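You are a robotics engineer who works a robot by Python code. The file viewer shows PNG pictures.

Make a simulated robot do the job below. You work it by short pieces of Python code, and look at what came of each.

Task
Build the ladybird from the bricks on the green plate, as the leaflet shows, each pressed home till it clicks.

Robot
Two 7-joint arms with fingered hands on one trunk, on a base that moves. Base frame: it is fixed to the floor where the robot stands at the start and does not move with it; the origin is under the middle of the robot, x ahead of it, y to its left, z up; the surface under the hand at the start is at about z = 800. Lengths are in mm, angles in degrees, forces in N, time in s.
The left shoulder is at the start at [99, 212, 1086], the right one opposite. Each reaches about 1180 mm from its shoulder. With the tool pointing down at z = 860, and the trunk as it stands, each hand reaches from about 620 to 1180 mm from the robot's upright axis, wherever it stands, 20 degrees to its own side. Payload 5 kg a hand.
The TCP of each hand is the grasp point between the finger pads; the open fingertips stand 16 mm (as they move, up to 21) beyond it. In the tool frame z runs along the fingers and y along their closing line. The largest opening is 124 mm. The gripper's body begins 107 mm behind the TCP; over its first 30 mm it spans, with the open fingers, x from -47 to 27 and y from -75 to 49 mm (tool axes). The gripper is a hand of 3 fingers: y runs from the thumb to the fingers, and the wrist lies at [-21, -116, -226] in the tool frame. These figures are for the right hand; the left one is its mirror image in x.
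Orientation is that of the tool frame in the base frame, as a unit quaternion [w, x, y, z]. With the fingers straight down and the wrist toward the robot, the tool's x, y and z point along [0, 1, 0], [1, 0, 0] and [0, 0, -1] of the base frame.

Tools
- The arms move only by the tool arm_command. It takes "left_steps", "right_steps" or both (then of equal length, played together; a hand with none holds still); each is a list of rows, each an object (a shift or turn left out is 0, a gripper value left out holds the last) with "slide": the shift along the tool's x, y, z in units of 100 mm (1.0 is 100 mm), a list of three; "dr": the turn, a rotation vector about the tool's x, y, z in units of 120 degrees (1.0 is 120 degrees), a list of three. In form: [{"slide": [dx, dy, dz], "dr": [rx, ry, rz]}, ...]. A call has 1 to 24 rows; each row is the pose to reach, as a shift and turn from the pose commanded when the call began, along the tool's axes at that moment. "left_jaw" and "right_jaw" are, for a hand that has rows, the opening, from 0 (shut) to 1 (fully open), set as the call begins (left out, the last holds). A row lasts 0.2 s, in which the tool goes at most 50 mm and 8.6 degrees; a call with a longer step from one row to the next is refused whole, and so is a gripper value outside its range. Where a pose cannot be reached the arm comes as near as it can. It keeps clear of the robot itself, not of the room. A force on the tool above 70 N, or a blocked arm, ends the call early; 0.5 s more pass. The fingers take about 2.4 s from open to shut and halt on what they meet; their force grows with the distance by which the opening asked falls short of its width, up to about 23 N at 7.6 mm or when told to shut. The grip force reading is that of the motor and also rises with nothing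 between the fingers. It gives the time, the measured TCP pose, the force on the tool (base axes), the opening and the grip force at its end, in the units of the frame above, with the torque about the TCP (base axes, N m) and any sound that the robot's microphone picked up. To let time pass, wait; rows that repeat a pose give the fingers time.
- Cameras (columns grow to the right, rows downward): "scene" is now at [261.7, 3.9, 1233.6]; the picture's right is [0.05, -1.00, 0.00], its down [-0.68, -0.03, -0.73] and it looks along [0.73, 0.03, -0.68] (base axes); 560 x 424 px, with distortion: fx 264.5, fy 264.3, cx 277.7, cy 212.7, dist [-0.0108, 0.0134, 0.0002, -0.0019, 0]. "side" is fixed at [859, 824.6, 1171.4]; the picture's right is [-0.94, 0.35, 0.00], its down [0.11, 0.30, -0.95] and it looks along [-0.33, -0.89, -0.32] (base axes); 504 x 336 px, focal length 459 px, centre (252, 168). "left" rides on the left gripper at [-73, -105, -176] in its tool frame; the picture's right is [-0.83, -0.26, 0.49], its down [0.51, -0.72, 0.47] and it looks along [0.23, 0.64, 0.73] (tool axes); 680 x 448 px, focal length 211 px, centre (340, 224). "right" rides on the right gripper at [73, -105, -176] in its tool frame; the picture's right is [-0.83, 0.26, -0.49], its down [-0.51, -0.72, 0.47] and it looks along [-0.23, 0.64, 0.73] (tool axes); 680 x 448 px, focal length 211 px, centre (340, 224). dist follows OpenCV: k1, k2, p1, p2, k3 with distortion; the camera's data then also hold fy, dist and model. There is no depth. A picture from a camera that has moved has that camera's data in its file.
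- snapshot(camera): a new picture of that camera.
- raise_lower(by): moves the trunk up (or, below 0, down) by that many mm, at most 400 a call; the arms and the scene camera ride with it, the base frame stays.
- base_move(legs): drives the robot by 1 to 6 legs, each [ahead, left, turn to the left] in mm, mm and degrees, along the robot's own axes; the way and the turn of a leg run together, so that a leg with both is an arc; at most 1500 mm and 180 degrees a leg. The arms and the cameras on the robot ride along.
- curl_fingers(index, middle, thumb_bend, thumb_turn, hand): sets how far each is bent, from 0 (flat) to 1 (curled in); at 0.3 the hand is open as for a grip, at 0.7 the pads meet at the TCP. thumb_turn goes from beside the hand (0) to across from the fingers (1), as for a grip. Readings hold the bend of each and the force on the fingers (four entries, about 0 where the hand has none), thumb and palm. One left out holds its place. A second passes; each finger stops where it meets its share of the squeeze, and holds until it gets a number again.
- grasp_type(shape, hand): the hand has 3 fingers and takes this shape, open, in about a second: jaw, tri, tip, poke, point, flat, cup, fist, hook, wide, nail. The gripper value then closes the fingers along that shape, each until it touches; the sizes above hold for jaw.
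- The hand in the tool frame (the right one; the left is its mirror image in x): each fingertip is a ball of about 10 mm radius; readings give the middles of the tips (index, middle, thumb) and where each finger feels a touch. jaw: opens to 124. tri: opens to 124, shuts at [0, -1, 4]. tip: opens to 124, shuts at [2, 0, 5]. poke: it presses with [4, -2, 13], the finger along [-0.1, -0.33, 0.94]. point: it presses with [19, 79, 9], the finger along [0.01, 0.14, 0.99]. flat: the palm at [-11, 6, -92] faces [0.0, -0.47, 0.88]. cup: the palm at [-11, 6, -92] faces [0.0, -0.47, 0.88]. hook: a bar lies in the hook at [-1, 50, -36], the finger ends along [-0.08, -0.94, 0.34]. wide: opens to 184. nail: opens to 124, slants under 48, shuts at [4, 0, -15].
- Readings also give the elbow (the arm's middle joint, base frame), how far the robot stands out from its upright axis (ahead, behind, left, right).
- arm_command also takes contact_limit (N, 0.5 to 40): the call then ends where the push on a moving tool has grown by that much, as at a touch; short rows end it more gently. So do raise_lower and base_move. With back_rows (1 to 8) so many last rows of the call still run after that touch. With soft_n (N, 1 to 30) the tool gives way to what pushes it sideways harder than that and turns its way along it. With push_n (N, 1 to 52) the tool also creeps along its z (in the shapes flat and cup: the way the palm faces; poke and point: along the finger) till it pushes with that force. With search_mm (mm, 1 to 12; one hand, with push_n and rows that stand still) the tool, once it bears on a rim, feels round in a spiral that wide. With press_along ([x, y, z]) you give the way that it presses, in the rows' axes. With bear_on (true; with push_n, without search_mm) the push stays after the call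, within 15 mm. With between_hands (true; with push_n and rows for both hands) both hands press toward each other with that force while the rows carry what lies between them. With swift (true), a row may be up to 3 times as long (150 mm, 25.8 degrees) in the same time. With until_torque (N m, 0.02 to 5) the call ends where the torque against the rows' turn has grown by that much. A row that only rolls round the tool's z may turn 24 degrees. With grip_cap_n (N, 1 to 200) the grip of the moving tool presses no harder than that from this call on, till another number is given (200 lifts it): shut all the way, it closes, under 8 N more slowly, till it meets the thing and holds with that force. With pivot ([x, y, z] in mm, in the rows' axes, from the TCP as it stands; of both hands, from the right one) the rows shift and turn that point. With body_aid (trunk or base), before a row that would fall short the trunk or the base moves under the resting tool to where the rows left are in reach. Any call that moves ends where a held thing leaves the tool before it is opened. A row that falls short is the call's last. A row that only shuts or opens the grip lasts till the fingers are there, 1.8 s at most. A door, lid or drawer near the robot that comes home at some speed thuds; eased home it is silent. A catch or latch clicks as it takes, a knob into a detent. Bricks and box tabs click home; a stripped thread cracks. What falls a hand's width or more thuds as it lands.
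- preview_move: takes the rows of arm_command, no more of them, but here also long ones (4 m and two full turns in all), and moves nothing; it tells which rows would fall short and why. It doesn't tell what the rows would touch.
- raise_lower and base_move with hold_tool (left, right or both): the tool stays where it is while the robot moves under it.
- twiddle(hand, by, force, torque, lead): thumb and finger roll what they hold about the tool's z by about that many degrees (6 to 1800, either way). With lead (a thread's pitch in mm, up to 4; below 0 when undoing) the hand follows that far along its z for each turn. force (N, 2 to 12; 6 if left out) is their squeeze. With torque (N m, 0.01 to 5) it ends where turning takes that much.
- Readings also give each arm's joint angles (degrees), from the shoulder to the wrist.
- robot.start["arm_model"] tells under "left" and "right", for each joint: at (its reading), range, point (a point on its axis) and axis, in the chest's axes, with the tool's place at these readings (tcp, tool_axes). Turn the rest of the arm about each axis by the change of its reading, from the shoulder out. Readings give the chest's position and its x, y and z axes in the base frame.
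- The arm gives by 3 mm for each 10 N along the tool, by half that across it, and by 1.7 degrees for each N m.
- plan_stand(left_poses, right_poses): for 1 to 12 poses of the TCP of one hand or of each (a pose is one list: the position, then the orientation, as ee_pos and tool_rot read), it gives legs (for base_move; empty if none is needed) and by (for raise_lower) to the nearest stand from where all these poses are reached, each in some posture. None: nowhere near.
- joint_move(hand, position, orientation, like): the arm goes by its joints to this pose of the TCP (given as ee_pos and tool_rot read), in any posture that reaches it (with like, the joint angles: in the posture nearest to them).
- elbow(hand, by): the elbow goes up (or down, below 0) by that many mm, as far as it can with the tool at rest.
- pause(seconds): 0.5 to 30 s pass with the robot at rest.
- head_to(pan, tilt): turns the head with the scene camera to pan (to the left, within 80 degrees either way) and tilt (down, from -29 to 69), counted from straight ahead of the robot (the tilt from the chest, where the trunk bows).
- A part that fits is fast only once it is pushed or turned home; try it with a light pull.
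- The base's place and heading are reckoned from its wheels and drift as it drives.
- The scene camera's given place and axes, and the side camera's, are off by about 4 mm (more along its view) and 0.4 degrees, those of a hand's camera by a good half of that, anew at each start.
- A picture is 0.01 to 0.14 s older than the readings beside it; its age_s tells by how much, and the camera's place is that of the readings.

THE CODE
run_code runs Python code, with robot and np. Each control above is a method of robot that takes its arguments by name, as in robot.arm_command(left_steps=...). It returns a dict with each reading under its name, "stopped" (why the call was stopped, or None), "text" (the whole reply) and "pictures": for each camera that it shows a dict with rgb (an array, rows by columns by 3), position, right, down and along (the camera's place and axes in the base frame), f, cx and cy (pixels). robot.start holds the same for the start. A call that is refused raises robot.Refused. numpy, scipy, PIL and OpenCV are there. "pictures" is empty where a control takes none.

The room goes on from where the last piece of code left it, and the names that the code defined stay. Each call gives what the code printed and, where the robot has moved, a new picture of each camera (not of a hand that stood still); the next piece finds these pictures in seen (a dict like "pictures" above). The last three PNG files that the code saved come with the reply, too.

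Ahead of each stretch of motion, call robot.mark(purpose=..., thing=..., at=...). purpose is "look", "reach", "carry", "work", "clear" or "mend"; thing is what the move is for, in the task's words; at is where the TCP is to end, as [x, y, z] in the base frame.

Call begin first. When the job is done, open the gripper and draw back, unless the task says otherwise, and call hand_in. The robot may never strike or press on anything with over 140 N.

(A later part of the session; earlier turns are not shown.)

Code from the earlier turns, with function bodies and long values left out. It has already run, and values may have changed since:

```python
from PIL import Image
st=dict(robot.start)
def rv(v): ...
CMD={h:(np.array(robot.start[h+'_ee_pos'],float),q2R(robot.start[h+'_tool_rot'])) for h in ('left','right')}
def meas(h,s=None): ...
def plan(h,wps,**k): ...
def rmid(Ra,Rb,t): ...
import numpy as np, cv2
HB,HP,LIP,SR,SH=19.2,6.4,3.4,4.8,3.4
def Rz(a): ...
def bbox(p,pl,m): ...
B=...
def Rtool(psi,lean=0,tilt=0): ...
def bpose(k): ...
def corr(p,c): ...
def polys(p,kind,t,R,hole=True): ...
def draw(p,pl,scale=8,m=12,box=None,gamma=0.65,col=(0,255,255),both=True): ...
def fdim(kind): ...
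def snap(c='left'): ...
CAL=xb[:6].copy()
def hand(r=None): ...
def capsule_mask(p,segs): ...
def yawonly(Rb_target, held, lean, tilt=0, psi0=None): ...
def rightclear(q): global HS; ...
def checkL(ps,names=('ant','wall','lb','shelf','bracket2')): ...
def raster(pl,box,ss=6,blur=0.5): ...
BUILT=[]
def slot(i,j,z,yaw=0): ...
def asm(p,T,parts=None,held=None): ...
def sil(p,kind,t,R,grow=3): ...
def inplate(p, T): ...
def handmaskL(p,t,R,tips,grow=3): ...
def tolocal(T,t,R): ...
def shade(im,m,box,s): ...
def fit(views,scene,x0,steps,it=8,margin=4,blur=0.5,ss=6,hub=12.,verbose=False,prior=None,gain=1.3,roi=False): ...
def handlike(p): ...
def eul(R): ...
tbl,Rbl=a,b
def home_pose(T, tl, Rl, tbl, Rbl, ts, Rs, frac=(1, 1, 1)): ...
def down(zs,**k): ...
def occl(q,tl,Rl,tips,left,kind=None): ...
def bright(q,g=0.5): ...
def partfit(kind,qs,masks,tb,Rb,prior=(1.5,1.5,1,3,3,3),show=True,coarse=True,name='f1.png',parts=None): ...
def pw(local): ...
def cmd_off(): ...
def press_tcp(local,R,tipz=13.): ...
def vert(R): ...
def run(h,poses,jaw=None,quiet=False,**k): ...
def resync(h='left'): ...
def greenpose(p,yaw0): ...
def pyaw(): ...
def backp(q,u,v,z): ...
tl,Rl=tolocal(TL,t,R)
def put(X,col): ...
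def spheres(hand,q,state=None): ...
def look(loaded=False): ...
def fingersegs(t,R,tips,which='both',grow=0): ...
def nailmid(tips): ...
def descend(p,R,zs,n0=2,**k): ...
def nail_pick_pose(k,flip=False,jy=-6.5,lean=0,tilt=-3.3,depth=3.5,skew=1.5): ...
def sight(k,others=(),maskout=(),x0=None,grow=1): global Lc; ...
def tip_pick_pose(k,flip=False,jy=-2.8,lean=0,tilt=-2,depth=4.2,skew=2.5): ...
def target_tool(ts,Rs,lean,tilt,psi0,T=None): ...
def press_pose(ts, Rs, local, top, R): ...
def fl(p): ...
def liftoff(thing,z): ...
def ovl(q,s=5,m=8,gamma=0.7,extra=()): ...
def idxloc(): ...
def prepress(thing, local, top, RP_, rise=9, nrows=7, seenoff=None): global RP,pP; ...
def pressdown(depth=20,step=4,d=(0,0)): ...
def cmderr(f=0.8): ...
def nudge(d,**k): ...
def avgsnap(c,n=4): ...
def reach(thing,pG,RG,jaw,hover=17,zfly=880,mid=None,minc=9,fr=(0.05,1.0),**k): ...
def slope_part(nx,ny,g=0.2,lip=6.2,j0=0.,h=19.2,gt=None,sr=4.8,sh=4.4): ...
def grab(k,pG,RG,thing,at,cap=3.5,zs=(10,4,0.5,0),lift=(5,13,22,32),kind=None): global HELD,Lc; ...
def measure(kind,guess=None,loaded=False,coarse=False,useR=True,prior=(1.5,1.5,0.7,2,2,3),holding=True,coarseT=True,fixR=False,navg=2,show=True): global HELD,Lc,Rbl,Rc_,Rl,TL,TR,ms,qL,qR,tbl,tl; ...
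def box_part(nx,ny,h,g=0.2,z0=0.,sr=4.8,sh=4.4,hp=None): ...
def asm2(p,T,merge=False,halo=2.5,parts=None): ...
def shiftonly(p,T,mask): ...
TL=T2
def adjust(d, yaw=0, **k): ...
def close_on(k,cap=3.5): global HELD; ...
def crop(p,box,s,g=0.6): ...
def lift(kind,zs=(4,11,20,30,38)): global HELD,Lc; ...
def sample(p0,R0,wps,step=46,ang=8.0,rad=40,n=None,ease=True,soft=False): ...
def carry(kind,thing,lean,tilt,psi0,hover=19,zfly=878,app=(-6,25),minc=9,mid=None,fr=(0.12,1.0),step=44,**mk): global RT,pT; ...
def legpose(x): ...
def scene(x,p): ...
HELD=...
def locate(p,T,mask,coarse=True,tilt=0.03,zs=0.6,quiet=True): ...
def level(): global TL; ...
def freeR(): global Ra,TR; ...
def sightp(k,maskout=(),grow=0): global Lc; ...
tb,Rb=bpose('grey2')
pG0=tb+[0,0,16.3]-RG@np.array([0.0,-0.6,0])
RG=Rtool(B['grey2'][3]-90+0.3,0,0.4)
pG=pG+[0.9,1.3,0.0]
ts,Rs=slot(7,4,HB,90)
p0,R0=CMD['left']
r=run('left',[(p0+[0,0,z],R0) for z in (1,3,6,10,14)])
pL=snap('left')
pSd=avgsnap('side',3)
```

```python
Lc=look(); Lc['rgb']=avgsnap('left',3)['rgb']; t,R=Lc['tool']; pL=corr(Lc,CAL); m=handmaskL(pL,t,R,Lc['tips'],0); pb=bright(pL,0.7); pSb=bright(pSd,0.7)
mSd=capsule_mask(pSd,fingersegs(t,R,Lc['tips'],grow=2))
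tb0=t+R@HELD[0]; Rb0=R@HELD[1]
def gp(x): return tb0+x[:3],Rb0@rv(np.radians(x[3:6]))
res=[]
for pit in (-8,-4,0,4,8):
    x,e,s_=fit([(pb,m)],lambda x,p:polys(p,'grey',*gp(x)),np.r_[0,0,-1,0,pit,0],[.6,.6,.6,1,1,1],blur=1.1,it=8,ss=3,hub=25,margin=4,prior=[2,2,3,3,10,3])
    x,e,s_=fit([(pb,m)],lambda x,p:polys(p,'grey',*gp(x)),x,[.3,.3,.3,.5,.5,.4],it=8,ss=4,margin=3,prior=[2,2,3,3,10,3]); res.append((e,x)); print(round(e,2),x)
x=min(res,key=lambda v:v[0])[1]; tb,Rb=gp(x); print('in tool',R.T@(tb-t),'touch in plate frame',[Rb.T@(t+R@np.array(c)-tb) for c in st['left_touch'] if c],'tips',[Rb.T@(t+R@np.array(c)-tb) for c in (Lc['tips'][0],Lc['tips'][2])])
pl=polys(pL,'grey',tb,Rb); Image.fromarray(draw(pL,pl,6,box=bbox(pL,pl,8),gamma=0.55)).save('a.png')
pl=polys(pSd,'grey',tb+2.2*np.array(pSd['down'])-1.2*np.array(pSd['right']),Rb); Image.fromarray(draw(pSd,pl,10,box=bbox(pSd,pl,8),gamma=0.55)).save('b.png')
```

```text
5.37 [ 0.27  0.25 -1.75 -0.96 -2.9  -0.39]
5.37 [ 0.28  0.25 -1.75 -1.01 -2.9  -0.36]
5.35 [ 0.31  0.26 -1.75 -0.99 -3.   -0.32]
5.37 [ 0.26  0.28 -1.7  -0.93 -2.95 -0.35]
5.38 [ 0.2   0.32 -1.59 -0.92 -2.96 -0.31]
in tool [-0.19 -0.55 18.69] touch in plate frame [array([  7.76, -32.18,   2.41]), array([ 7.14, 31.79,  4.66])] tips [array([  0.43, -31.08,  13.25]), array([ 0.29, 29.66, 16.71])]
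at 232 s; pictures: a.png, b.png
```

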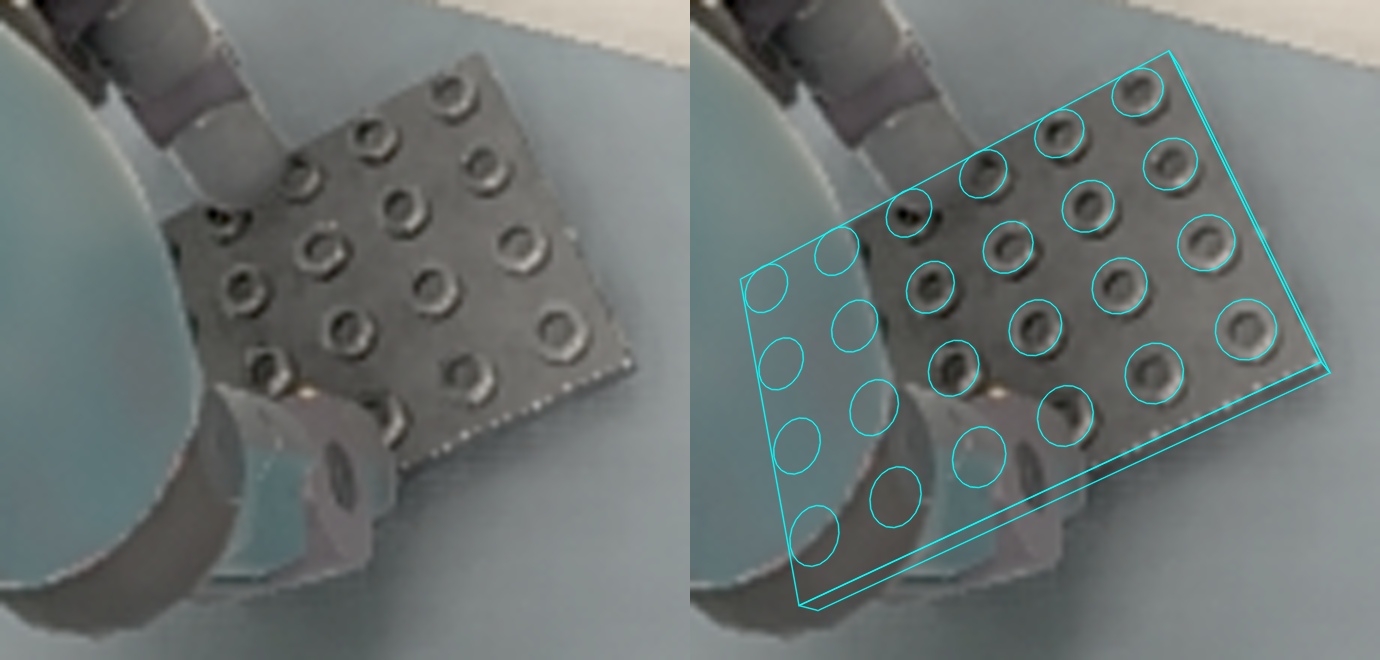

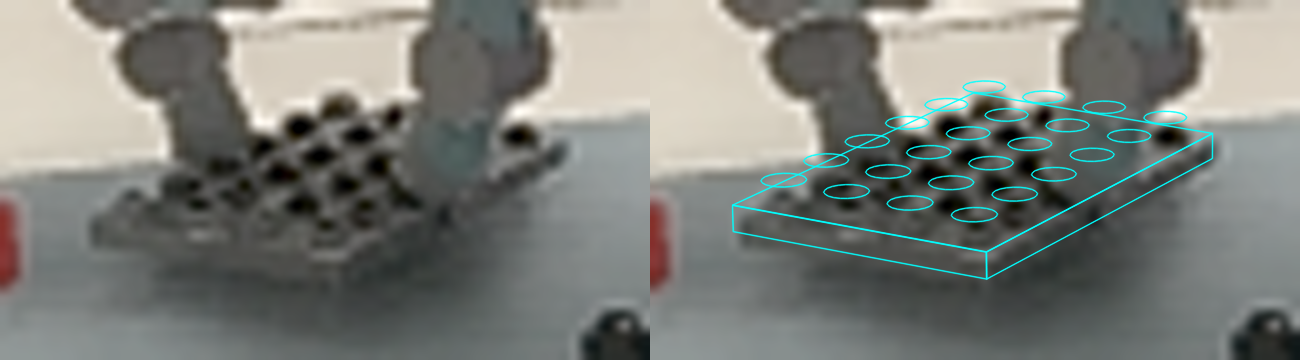

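```python
HELD=(R.T@(tb-t),R.T@Rb)
def heldplate(kind,show=True,prior=(1.5,1.5,2,2,4,2)):
    global HELD,Lc
    Lc=look(); Lc['rgb']=avgsnap('left',2)['rgb']; t,R=Lc['tool']; pL=corr(Lc,CAL); m=handmaskL(pL,t,R,Lc['tips'],0); pb=bright(pL,0.7)
    tb0=t+R@HELD[0]; Rb0=R@HELD[1]; gp=lambda x:(tb0+x[:3],Rb0@rv(np.radians(x[3:6])))
    x,e,s_=fit([(pb,m)],lambda x,p:polys(p,kind,*gp(x)),np.zeros(6),[.6,.6,.6,1,1,1],blur=1.1,it=6,ss=3,hub=25,margin=3,prior=prior)
    x,e,s_=fit([(pb,m)],lambda x,p:polys(p,kind,*gp(x)),x,[.3,.3,.3,.5,.5,.4],it=8,ss=4,margin=2,prior=prior)
    tb,Rb=gp(x); HELD=(R.T@(tb-t),R.T@Rb); print('change',x,'rms',round(e,1),'HELD',HELD[0],'tips in part',[(Rb.T@(t+R@np.array(c)-tb)).round(1) for c in (Lc['tips'][0],Lc['tips'][2])])
    pl=polys(pL,kind,tb,Rb); box=bbox(pL,pl,8); s=int(max(3,min(9,650//max(box[2]-box[0],box[3]-box[1])))); Image.fromarray(draw(pL,pl,s,box=box,gamma=0.55)).save('a.png')
pT,RT=target_tool(ts,Rs,0,0,-105); print(pT,eul(RT@HELD[1]))
p0,R0=CMD['left']; d=pT-p0
ps=plan('left',[(np.r_[p0[:2]+0.05*d[:2],858],rmid(R0,RT,0.08),15),(np.r_[p0[:2]+0.3*d[:2],868],rmid(R0,RT,0.45))],soft=True,step=25,ang=6,n=7); checkL(ps)
r=run('left',ps); hand(r)
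if not r['stopped']: heldplate('grey')
```

```text
[ 817.99 -344.14  844.72] [ -1.77  -2.91 -15.41]
7 rows {'ant': (53, 5), 'lb': (289, 5), 'wall': (219, 8), 'shelf': (141, 13), 'bracket2': (209, 8)} right arm 256 elbow z 1189 q [ 143.   36. -111.  105.  106.  -40.   -9.] ikerr 0.2
t 234.1 left p [ 724.3 -196.3  865.7] err [-0.6  -2.74 -2.3 ] rot err [-0.1   0.01  0.04] F [-1.0, 0.5, -0.1] M [0.0, -0.03, -0.01] w 41.5 g 3.1 
   q [141.9, 35.9, -109.9, 104.4, 105.2, -40.3, -8.4] elb [495.9, 296.3, 1186.5] stopped None ["left joints allow a turn about the tool's z of: [170.0, -190.0]"]
  tips [-0.7, 30.2, 4.7] [-1.0, -30.3, 2.5] touch [[7.3, 31.0, 15.8], None, [7.3, -31.7, 14.2]] ff [2.1, 0.0, 0.0, 0.0, 2.5, 0.1] meanF None
change [-1.25  1.4   2.25  1.73 -0.86 -0.08] rms 6.3 HELD [-0.92 -2.29 16.44] tips in part [array([  1.3, -32.4,  11.9]), array([ 0.7, 28.1, 13.7])]
at 234 s; pictures: scene, left, side, a.png
```

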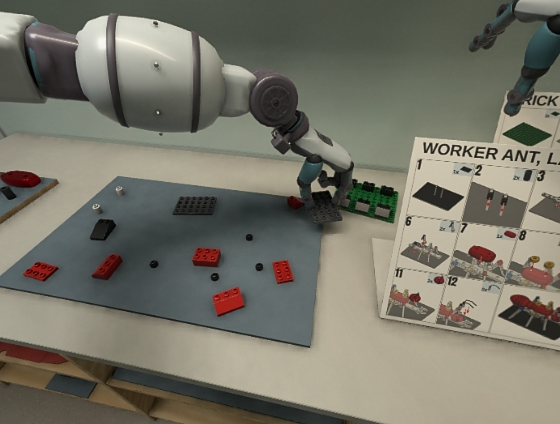

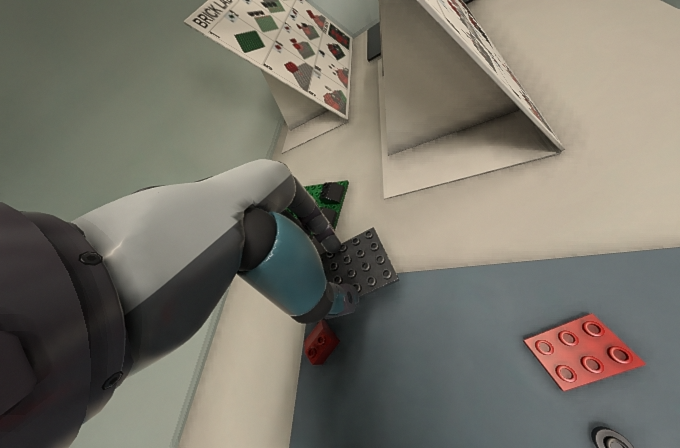

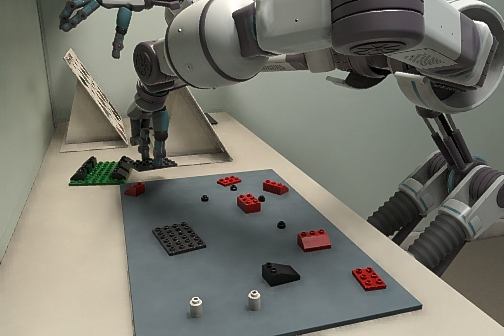

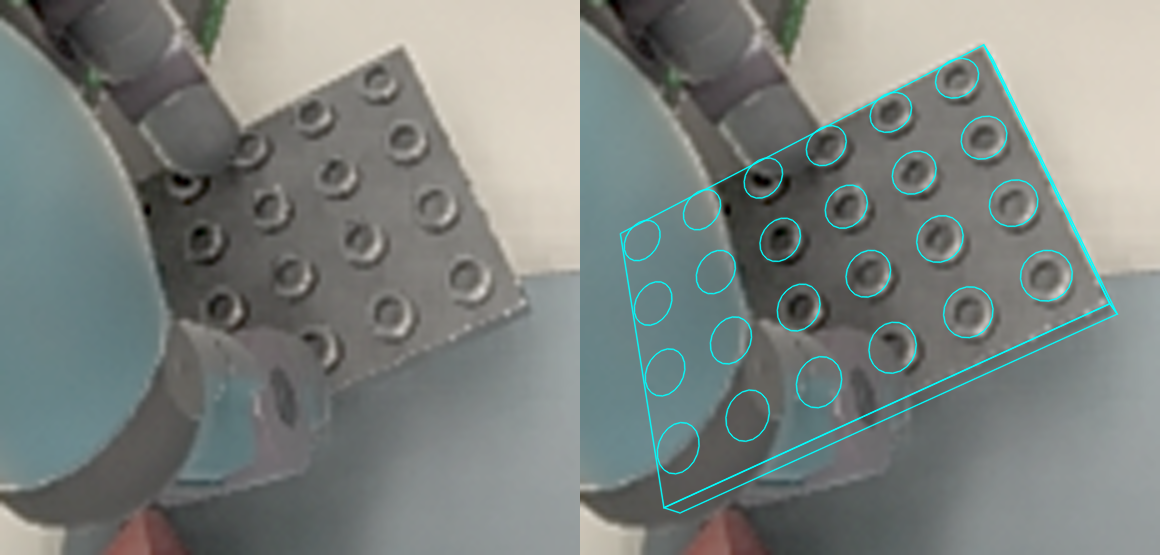

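```python
HELD=(np.array([-0.4,-0.7,17.6]),HELD[1])
for lean in (-3,0,3): print(lean,eul(Rz(-pyaw())@target_tool(ts,Rs,lean,0,-105)[1]@HELD[1]@Rs.T))
lean=min((-3,0,3),key=lambda l:abs(eul(Rz(-pyaw())@target_tool(ts,Rs,l,0,-105)[1]@HELD[1]@Rs.T)[0]))
pT,RT=target_tool(ts,Rs,lean,0,-105); pT=pT-[-0.8,-2.5,-2]
ps=plan('left',[(pT+[-18,28,26],rmid(CMD['left'][1],RT,0.92),30),(pT+[0,0,15],RT)],soft=True,step=30,ang=6); c=checkL(ps)
robot.mark(purpose='carry',thing='grey plate (head half)',at=fl(pT+[0,0,4]))
if c>10:
    r=run('left',ps); hand(r)
    if not r['stopped']: measure('grey',coarse=True,prior=(2,2,1.5,3,3,2))
```

```text
-3 [0.97 0.35 0.  ]
0 [3.97 0.37 0.01]
3 [6.97 0.39 0.02]
10 rows {'ant': (41, 5), 'lb': (137, 5), 'wall': (54, 10), 'shelf': (136, 12), 'bracket2': (131, 14)} right arm 131 elbow z 1102 q [128.   9. -95.  60. 127. -69. -60.] ikerr 0.3
t 236.5 left p [ 819.1 -346.9  858.1] err [-0.74 -4.82 -2.48] rot err [ 0.19  0.1  -0.31] F [-0.5, 0.3, 0.2] M [0.0, 0.03, 0.0] w 41.5 g 3.2 
   q [127.9, 8.5, -94.0, 59.7, 126.4, -69.3, -59.7] elb [579.0, 79.3, 1097.1] stopped None ["left joints allow a turn about the tool's z of: [50.0, -160.0]"]
  tips [-0.7, 30.2, 4.7] [-1.0, -30.3, 2.5] touch [[7.4, 31.6, 14.8], None, [6.2, -31.3, 13.7]] ff [2.2, 0.0, 0.0, 0.0, 2.4, 0.0] meanF None
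   plate [ 826.32 -313.3   800.39] yaw -105.51 tilt [0.04 0.17] rms 6.3
   right: plate slid [ 3.05 -0.63  0.03] rms 5.8
part offset [ 1.04  0.95 13.69] rot [ 2.58 -0.7  -0.61] +- [0.03 0.03 0.06 0.1  0.1  0.05] rms 7.0 | tcp [ 2.61  2.15 31.45]
at 237 s; pictures: scene, left, side, f1.png
```

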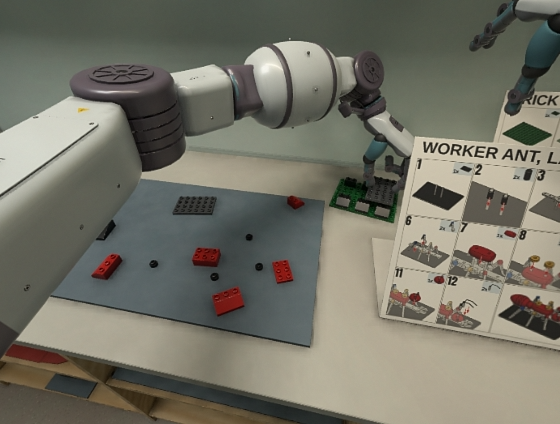

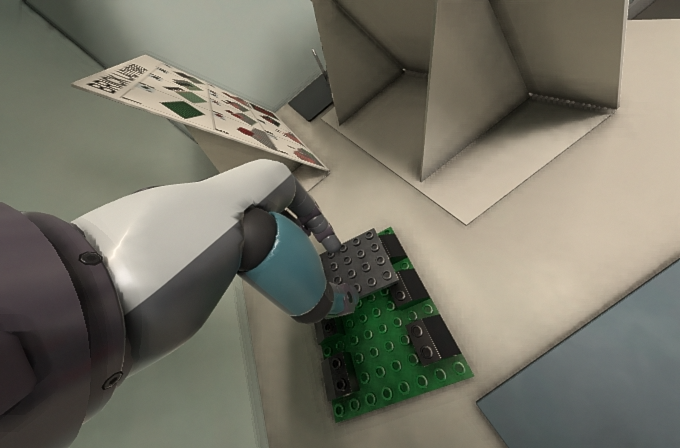

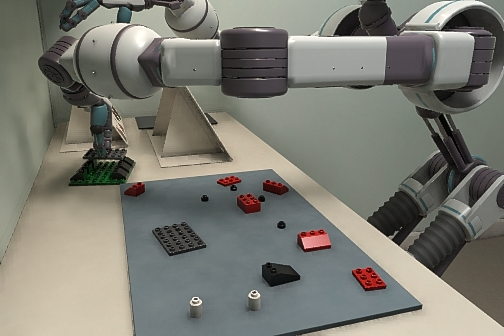

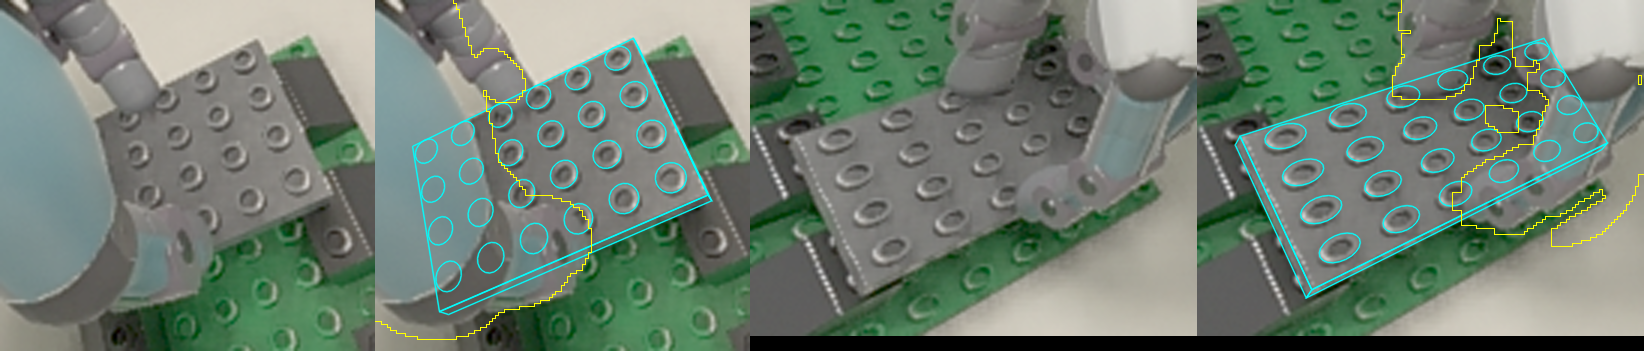

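```python
pHm,RHm=home_pose(TL,tl,Rl,tbl,Rbl,ts,Rs,frac=(0.9,0.7,1))
r=down([11,8.5,7])
measure('grey',prior=(1.5,1.5,1,2,2,2),navg=3)
```

```text
t 237.5 left p [ 817.9 -344.9  851.1] err [-1.98 -3.75 -2.71] rot err [ 0.28 -0.08 -0.27] F [0.9, 0.2, -0.5] M [0.0, -0.02, -0.02] w 41.5 g 2.9 
   q [127.5, 7.5, -94.2, 57.8, 126.8, -71.2, -59.0] elb [578.6, 70.2, 1096.2] stopped None ["left joints allow a turn about the tool's z of: [40.0, -160.0]"]
  tips [-0.7, 30.2, 4.7] [-1.0, -30.3, 2.5] touch [[7.2, 30.9, 15.2], None, [6.5, -30.6, 12.9]] ff [2.2, 0.0, 0.1, 0.0, 2.3, 0.1] meanF None
  above home [-1.98 -3.75  4.29]
   plate [ 825.97 -312.66  799.35] yaw -105.45 tilt [0.07 0.17] rms 6.4
   right: plate slid [-0.07  0.01  0.  ] rms 5.7
part offset [-0.29 -1.1   8.18] rot [ 0.24 -0.08 -0.12] +- [0.03 0.03 0.06 0.1  0.1  0.05] rms 7.0 | tcp [ 1.45  0.81 25.93]
at 238 s; pictures: scene, left, side, f1.png
```

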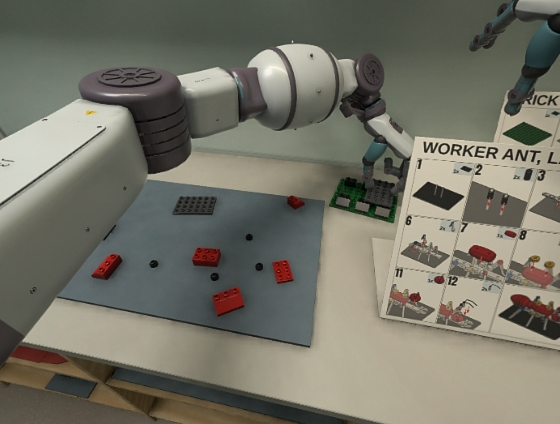

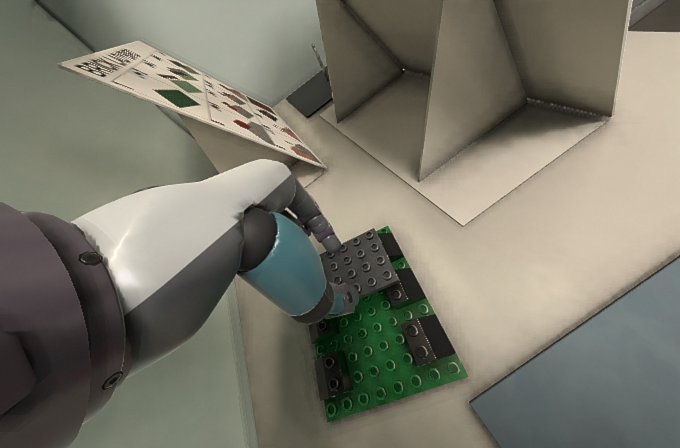

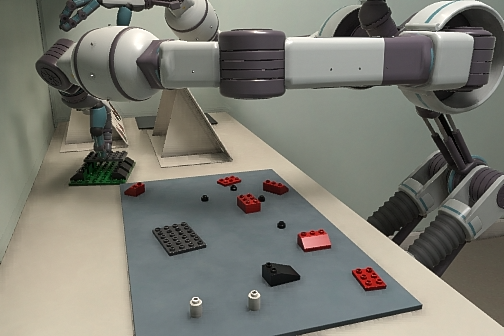

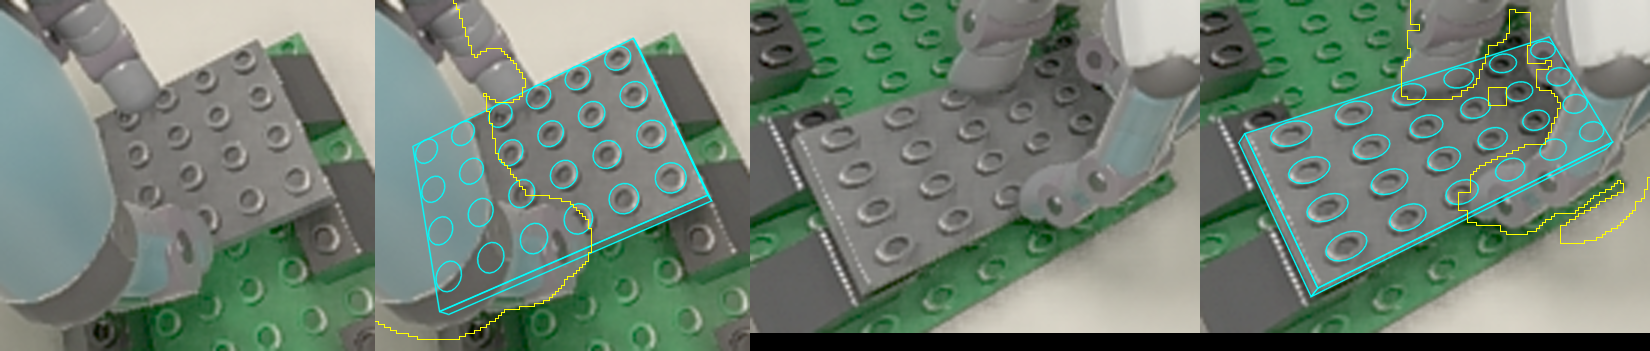

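```python
p0,R0=CMD['left']; Rw=Rz(pyaw())
r=run('left',[(p0+Rw@np.array(d),R0) for d in ([0.3,1.0,-1.8],[0.3,1.0,-3.4])]); hand(r)
measure('grey',prior=(1.5,1.5,1,2,2,2),navg=3)
```

```text
t 238.3 left p [ 819.2 -344.5  848.3] err [-1.57 -2.79 -2.11] rot err [ 0.28 -0.08 -0.27] F [0.8, 0.2, 0.0] M [0.01, 0.0, 0.01] w 41.5 g 2.5 
   q [127.3, 7.4, -94.2, 57.5, 126.7, -71.2, -59.3] elb [579.1, 72.7, 1091.3] stopped None ["left joints allow a turn about the tool's z of: [40.0, -160.0]"]
  tips [-0.7, 30.2, 4.7] [-1.0, -30.3, 2.5] touch [[6.2, 31.1, 15.2], None, [7.0, -31.3, 13.2]] ff [2.2, 0.0, 0.1, 0.1, 2.4, 0.0] meanF None
   plate [ 826.41 -312.45  799.58] yaw -105.39 tilt [0.07 0.17] rms 6.5
   right: plate slid [ 0.05  0.01 -0.02] rms 5.6
part offset [-0.68 -0.25  5.32] rot [ 0.17 -0.19 -0.15] +- [0.03 0.03 0.06 0.1  0.1  0.05] rms 6.9 | tcp [ 1.1   1.72 22.98]
at 238 s; pictures: scene, side, f1.png
```

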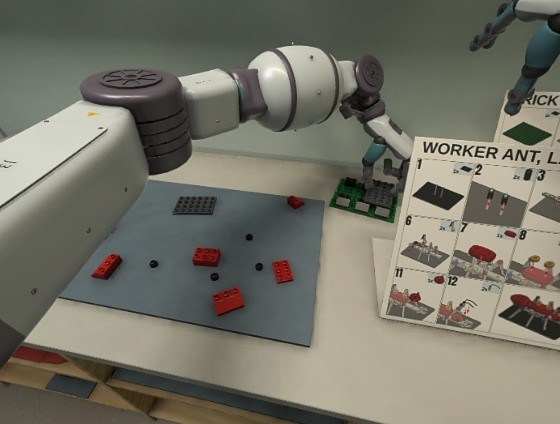

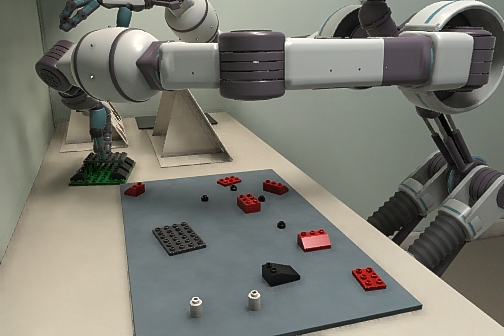

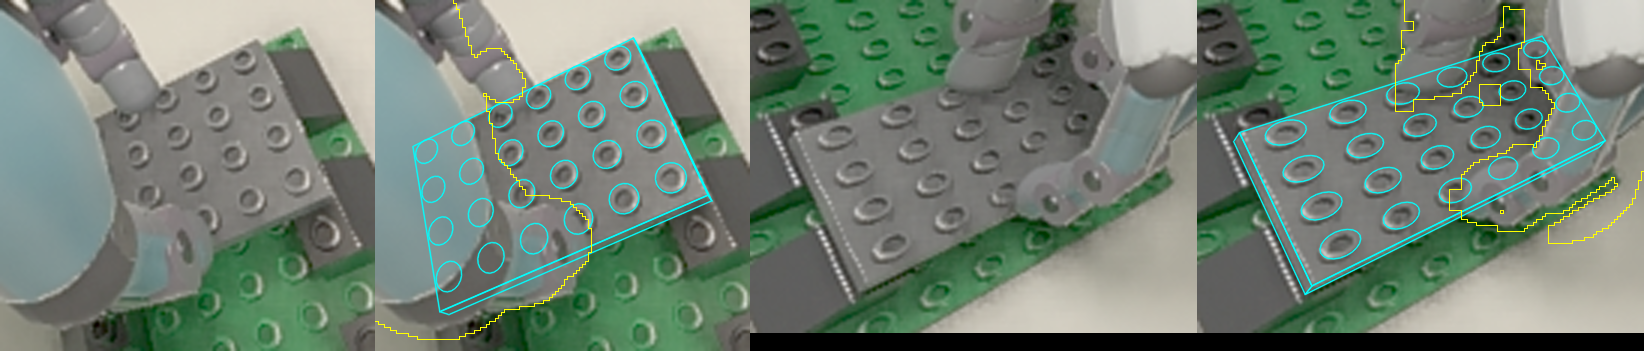

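```python
p0,R0=CMD['left']
r=run('left',[(p0+Rw@np.array(d),R0) for d in ([0.9,0.0,-0.3],[0.9,0.0,-1.8],[0.9,0.0,-3.3])]); hand(r)
measure('grey',prior=(1.5,1.5,1.5,2,2,2),navg=3)
```

```text
t 239.2 left p [ 818.8 -345.8  847.2] err [-1.73 -3.23  0.09] rot err [ 0.27 -0.2  -0.27] F [-0.1, -0.6, 3.2] M [-0.01, -0.04, 0.0] w 41.9 g 2.8 
   q [128.0, 7.3, -95.4, 57.7, 127.8, -70.6, -59.5] elb [576.8, 69.8, 1096.2] stopped None ["left joints allow a turn about the tool's z of: [40.0, -160.0]"]
  tips [-0.7, 30.2, 4.7] [0.0, -30.8, 2.7] touch [[4.0, 31.0, 12.7], None, [6.1, -30.9, 12.8]] ff [4.0, 0.1, 0.0, 0.0, 3.6, 0.0] meanF None
   plate [ 826.38 -313.18  799.47] yaw -105.55 tilt [0.08 0.16] rms 6.5
   right: plate slid [-0.78  1.3  -0.22] rms 5.6
part offset [ 0.11 -0.58  4.31] rot [ 0.23 -0.   -0.07] +- [0.03 0.03 0.06 0.1  0.1  0.05] rms 7.0 | tcp [ 1.97  1.35 21.83]
at 239 s; pictures: scene, side, f1.png
```

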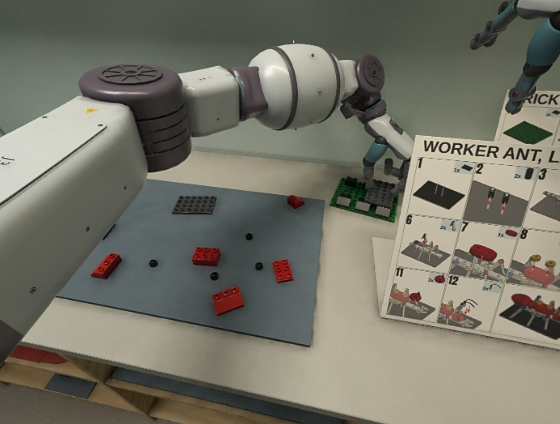

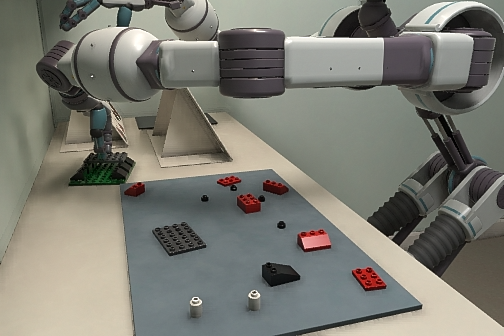

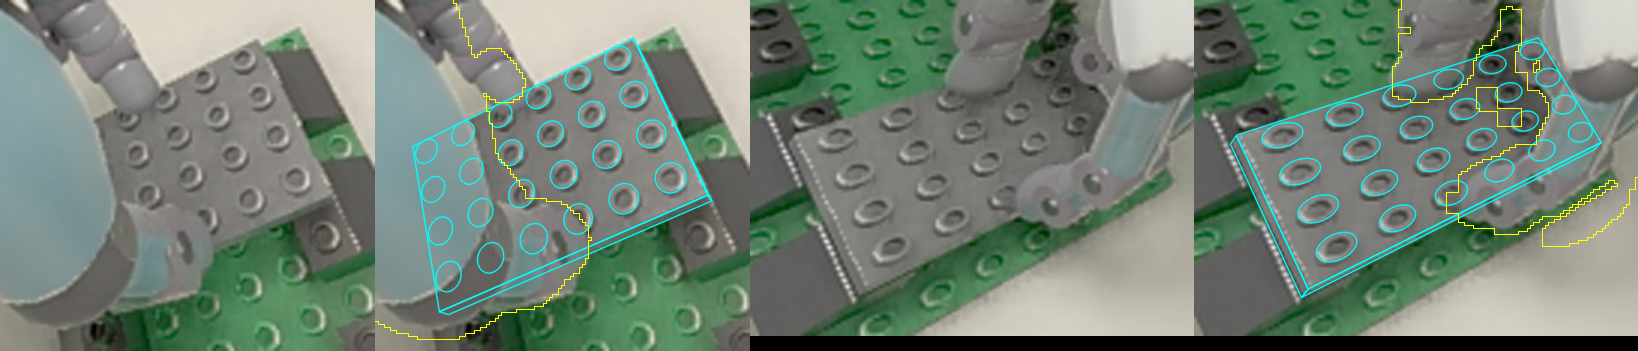

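```python
p0,R0=CMD['left']
robot.mark(purpose='work',thing='grey plate (head half)',at=fl(meas('left')[0]-[0,0,4]))
r=run('left',[(p0+Rw@np.array(d),R0) for d in ([0,0.5,0],[0,0.5,-3],[0,0.5,-6],[0,0.5,-9])]); hand(r)
measure('grey',guess=(tbl-[0,0,1],Rbl),prior=(1.5,1.5,2,2,2,2),navg=3,loaded=True,holding=False)
```

```text
t 240.3 left p [ 819.1 -346.4  843.2] err [-1.91 -3.69  5.09] rot err [ 0.02 -0.28 -0.37] F [0.0, -0.8, 14.0] M [-0.02, 0.0, -0.01] w 42.9 g 2.8 
   q [127.5, 7.2, -95.1, 57.3, 127.6, -70.6, -59.8] elb [579.2, 68.8, 1090.9] stopped None ["left joints allow a turn about the tool's z of: [40.0, -160.0]"]
  tips [-0.7, 30.2, 4.7] [0.0, -30.8, 2.7] touch [[1.6, 29.5, 11.6], None, [3.3, -30.9, 12.1]] ff [10.1, 0.0, 0.0, 0.0, 8.9, 0.1] meanF None
   plate [ 826.67 -313.66  799.18] yaw -105.52 tilt [0.06 0.17] rms 6.4
   right: plate slid [ 0.56 -0.69  0.12] rms 5.7
part offset [ 0.07 -0.53  1.36] rot [-0.1   0.08 -0.07] +- [0.03 0.03 0.06 0.1  0.1  0.05] rms 6.9 | tcp [ 1.79  1.52 18.41]
at 240 s; pictures: scene, left, side, f1.png
```

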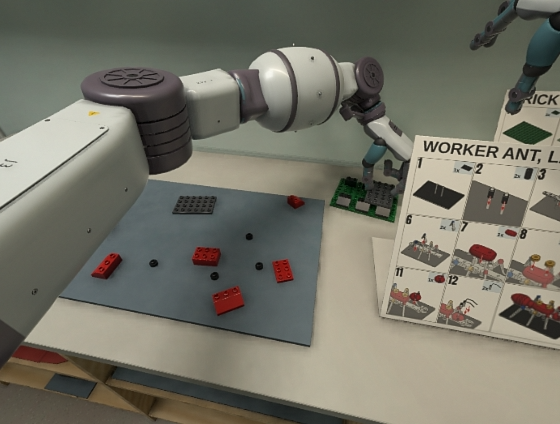

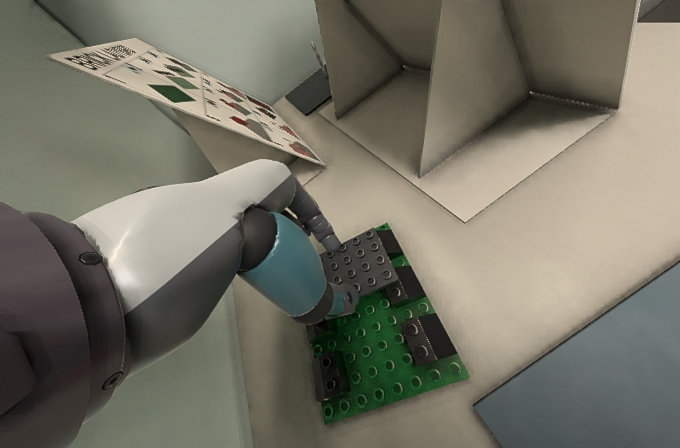

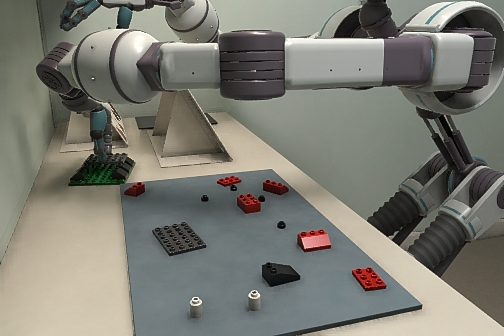

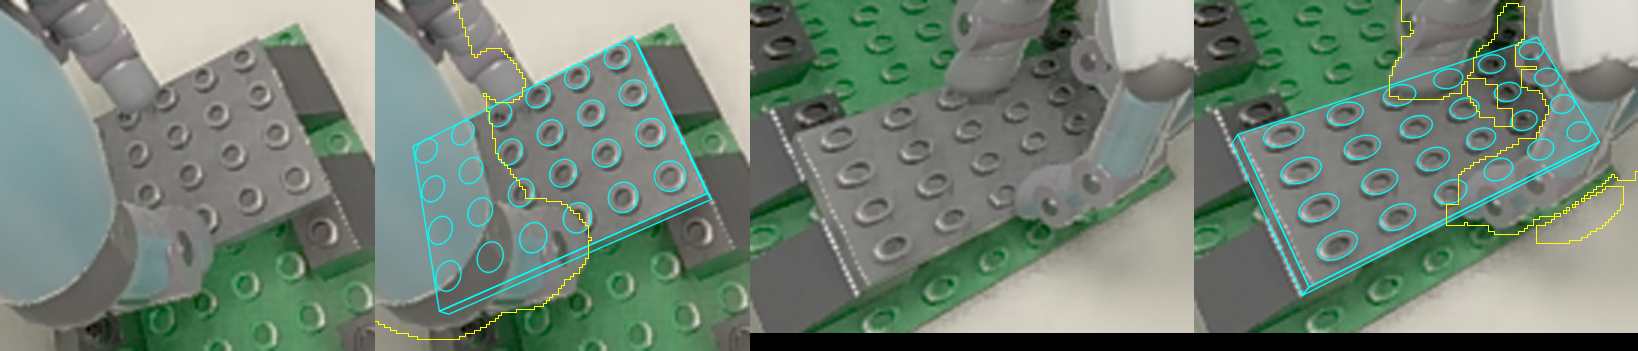

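```python
p0,R0=CMD['left']
r=run('left',[(p0+[0,0,z],R0) for z in (-4,-8,-11.5)]); hand(r)
measure('grey',guess=(tbl-[0,0,0.5],Rbl),prior=(1.5,1.5,2,2,2,2),navg=3,loaded=True,holding=False)
```

```text
t 241.2 left p [ 817.1 -345.3  842.2] err [-3.91 -2.59 15.59] rot err [-0.11 -0.49 -0.26] F [2.4, -0.3, 36.3] M [0.05, -0.02, 0.07] w 44.7 g 2.9 
   q [127.2, 7.2, -94.8, 57.2, 127.1, -70.4, -59.9] elb [578.4, 68.8, 1088.6] stopped None ["left joints allow a turn about the tool's z of: [40.0, -160.0]", 'heard: click']
  tips [-1.3, 29.9, 4.1] [0.0, -30.8, 2.7] touch [[0.7, 30.6, 11.9], None, [1.7, -31.6, 12.0]] ff [20.3, 0.0, 0.1, 0.1, 22.0, 0.1] meanF None
   plate [ 825.15 -312.5   798.71] yaw -105.52 tilt [0.07 0.15] rms 6.4
   right: plate slid [-0.1  -0.46 -0.07] rms 5.6
part offset [ 0.01 -0.61  1.  ] rot [ 0.19  0.14 -0.07] +- [0.03 0.03 0.05 0.1  0.1  0.05] rms 6.7 | tcp [ 2.05  1.41 17.53]
at 241 s; pictures: scene, side, f1.png
```

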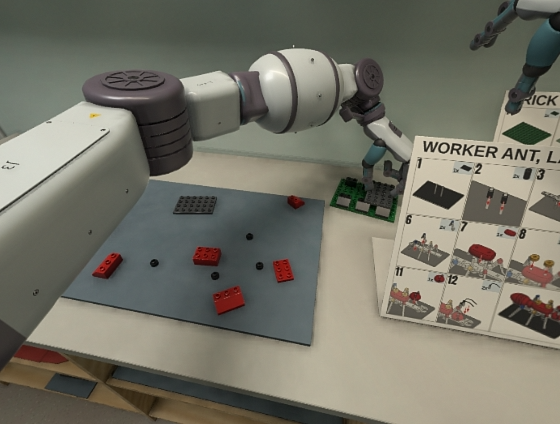

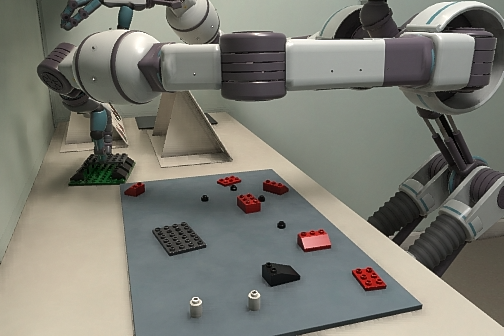

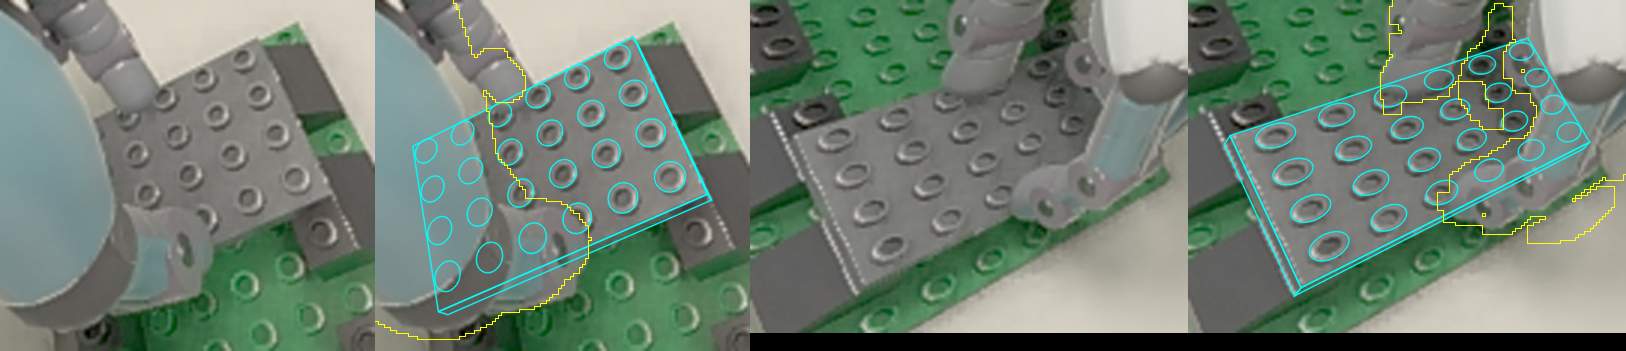

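```python
BUILT.append(('grey',ts,Rs))
p0,R0=CMD['left']
robot.mark(purpose='clear',thing='grey plate (head half)',at=fl(meas('left')[0]+[0,0,25]))
r=run('left',[(p0+[0,0,z],R0) for z in (9,17.5)]); hand(r)
r=run('left',[CMD['left']],jaw=0.62); hand(r)
B['grey1'][1:]=[730.6,115.0,-82.4]
tb,Rb=bpose('grey1'); RG=Rtool(B['grey1'][3]+90+0.3,0,-0.2); pG=tb+[0,0,16.6]-RG@np.array([0,-0.6,0])
p0,R0=CMD['left']
def reach(thing,pG,RG,jaw,hover=17,zfly=880,mid=None,minc=9,fr=(0.05,1.0),up=0,**k):
    p0,R0=CMD['left']; d=pG-p0; L=np.linalg.norm(d[:2]); f=min(0.3,45/L)
    wps=([(p0+[0,0,up],R0,10)] if up else [])+[(np.r_[p0[:2]+f*d[:2],max(zfly,p0[2]+up)],rmid(R0,RG,fr[0]),30)]+(mid or [])+[(np.r_[pG[:2]-0.5*f*d[:2],max(zfly-8,pG[2]+hover+18)],rmid(R0,RG,fr[1]),20),(pG+[0,0,hover],RG)]
    ps=plan('left',wps); c=checkL(ps)
    if c<minc or len(ps)>24: print('NOT RUN'); return None
    robot.mark(purpose='reach',thing=thing,at=fl(pG))
    r=run('left',ps,jaw=jaw,**k); hand(r); return r
r=reach('grey plate (tail half)',pG,RG,0.62,hover=20,zfly=885,fr=(0.02,0.95),up=32)
if r: sightp('grey1'); freeR()
```

```text
t 241.9 left p [ 819.5 -345.9  843.7] err [-1.51 -3.19 -0.41] rot err [ 0.16 -0.07 -0.38] F [-1.9, 0.4, 4.2] M [0.02, 0.08, 0.01] w 43.3 g 3.1 
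   q [127.6, 7.2, -95.3, 57.3, 127.8, -70.6, -59.9] elb [578.4, 67.8, 1090.6] stopped None ["left joints allow a turn about the tool's z of: [40.0, -160.0]"]
  tips [-0.6, 30.1, 4.4] [0.3, -30.2, 2.6] touch [[3.6, 30.7, 13.1], None, [5.2, -30.4, 12.7]] ff [5.3, 0.0, 0.0, 0.0, 5.2, 0.0] meanF None
t 243.4 left p [ 819.5 -345.9  843.9] err [-1.51 -3.19 -0.21] rot err [ 0.28 -0.08 -0.27] F [-0.7, 0.4, 0.0] M [-0.02, 0.02, -0.02] w 77.3 g 0.0 
   q [127.6, 7.3, -95.2, 57.4, 127.6, -70.6, -59.7] elb [578.9, 69.9, 1094.4] stopped None ["left joints allow a turn about the tool's z of: [40.0, -160.0]"]
  tips [-0.7, 48.0, 4.9] [-0.2, -49.2, 4.1] touch None ff [0.1, 0.0, 0.0, 0.0, 0.1, 0.0] meanF [-0.21, -0.15, 0.35]
17 rows {'ant': (82, 9), 'lb': (135, 5), 'wall': (45, 10), 'shelf': (133, 14), 'bracket2': (120, 15)} right arm 123 elbow z 1105 q [ 159.   59. -132.  121.   59.  -58.   80.] ikerr 0.0
t 247.2 left p [733.  114.2 841.8] err [ 1.81 -0.88 -1.8 ] rot err [ 0.06  0.12 -0.52] F [-0.2, 0.4, -0.2] M [0.0, 0.01, -0.02] w 77.2 g 0.1 
   q [145.7, 62.9, -115.8, 120.5, 56.9, -64.7, 74.9] elb [340.1, 455.8, 1153.6] stopped None ["left joints allow a turn about the tool's z of: [220.0, -110.0]"]
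  tips [-0.7, 48.0, 4.9] [-0.2, -49.2, 4.1] touch None ff [0.0, 0.1, 0.0, 0.0, 0.0, 0.0] meanF None
grey1 [730.71 116.47 808.02 -82.32] was [730.6 115.  -82.4] rms 5.8 tool-cmd [ 1.13 -0.81 -1.75]
   plate [ 826.9  -318.08  801.47] yaw -106.14 tilt [0.08 0.34] rms 6.2
at 247 s; pictures: scene, right, left, side, f1.png
```

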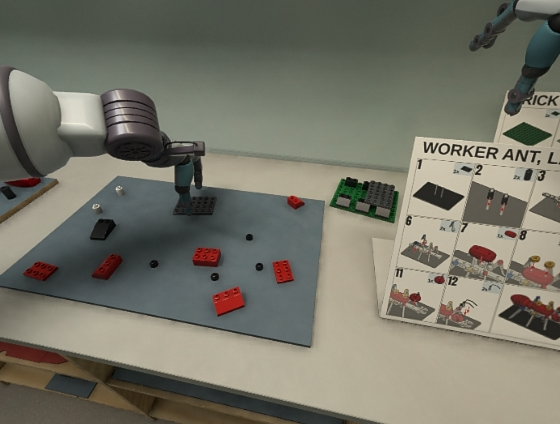

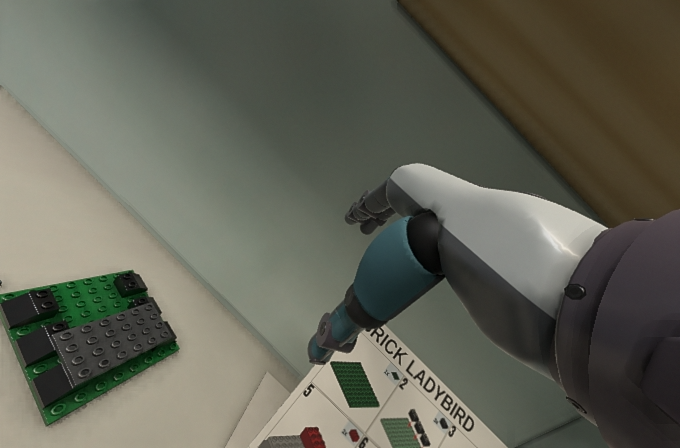

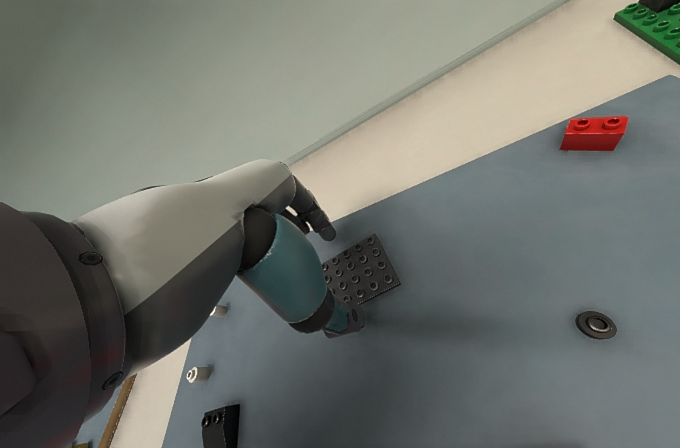

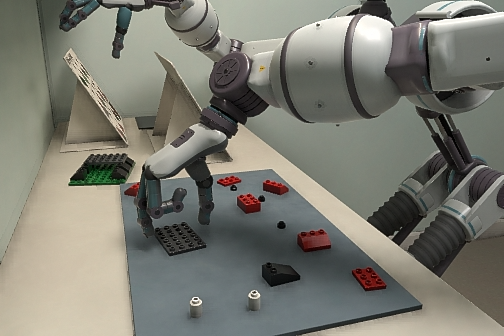

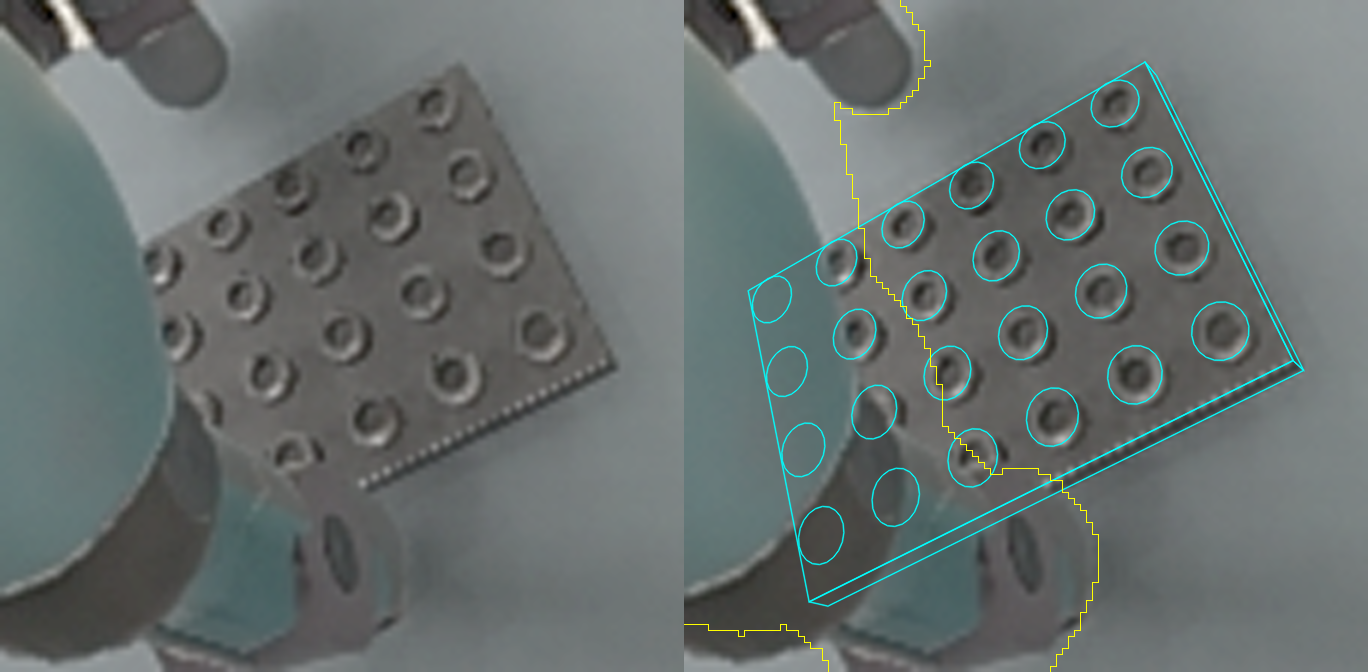

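```python
B['grey1'][1:]=[731.1,116.3,-82.3]
tb,Rb=bpose('grey1'); RG=Rtool(B['grey1'][3]+90+0.5,0,0.0); pG0=tb+[0,0,16.3]-RG@np.array([-0.4,-0.6,0]); pG=pG0-cmderr(0.95); print(pG)
r=descend(pG,RG,[12,5,1.5,0]); print('from ideal',meas('left')[0]-pG0)
```

```text
[730.56 117.55 824.96]
t 248.3 left p [731.1 114.5 824.1] err [ 0.54 -3.05 -0.86] rot err [ 0.1  -0.24 -0.25] F [0.5, 0.0, 2.5] M [-0.02, -0.04, -0.01] w 77.1 g 0.0 
   q [143.8, 63.0, -116.0, 120.6, 54.6, -64.1, 76.4] elb [340.6, 457.9, 1148.2] stopped None ["left joints allow a turn about the tool's z of: [230.0, -110.0]"]
  tips [-0.7, 48.0, 4.9] [-0.2, -49.2, 4.1] touch None ff [0.0, 0.0, 0.0, 0.0, 0.0, 0.0] meanF None
  above target [ 0.54 -3.05 -0.86]
from ideal [-0.54 -2.28  0.8 ]
at 248 s; pictures: scene, left, side
```

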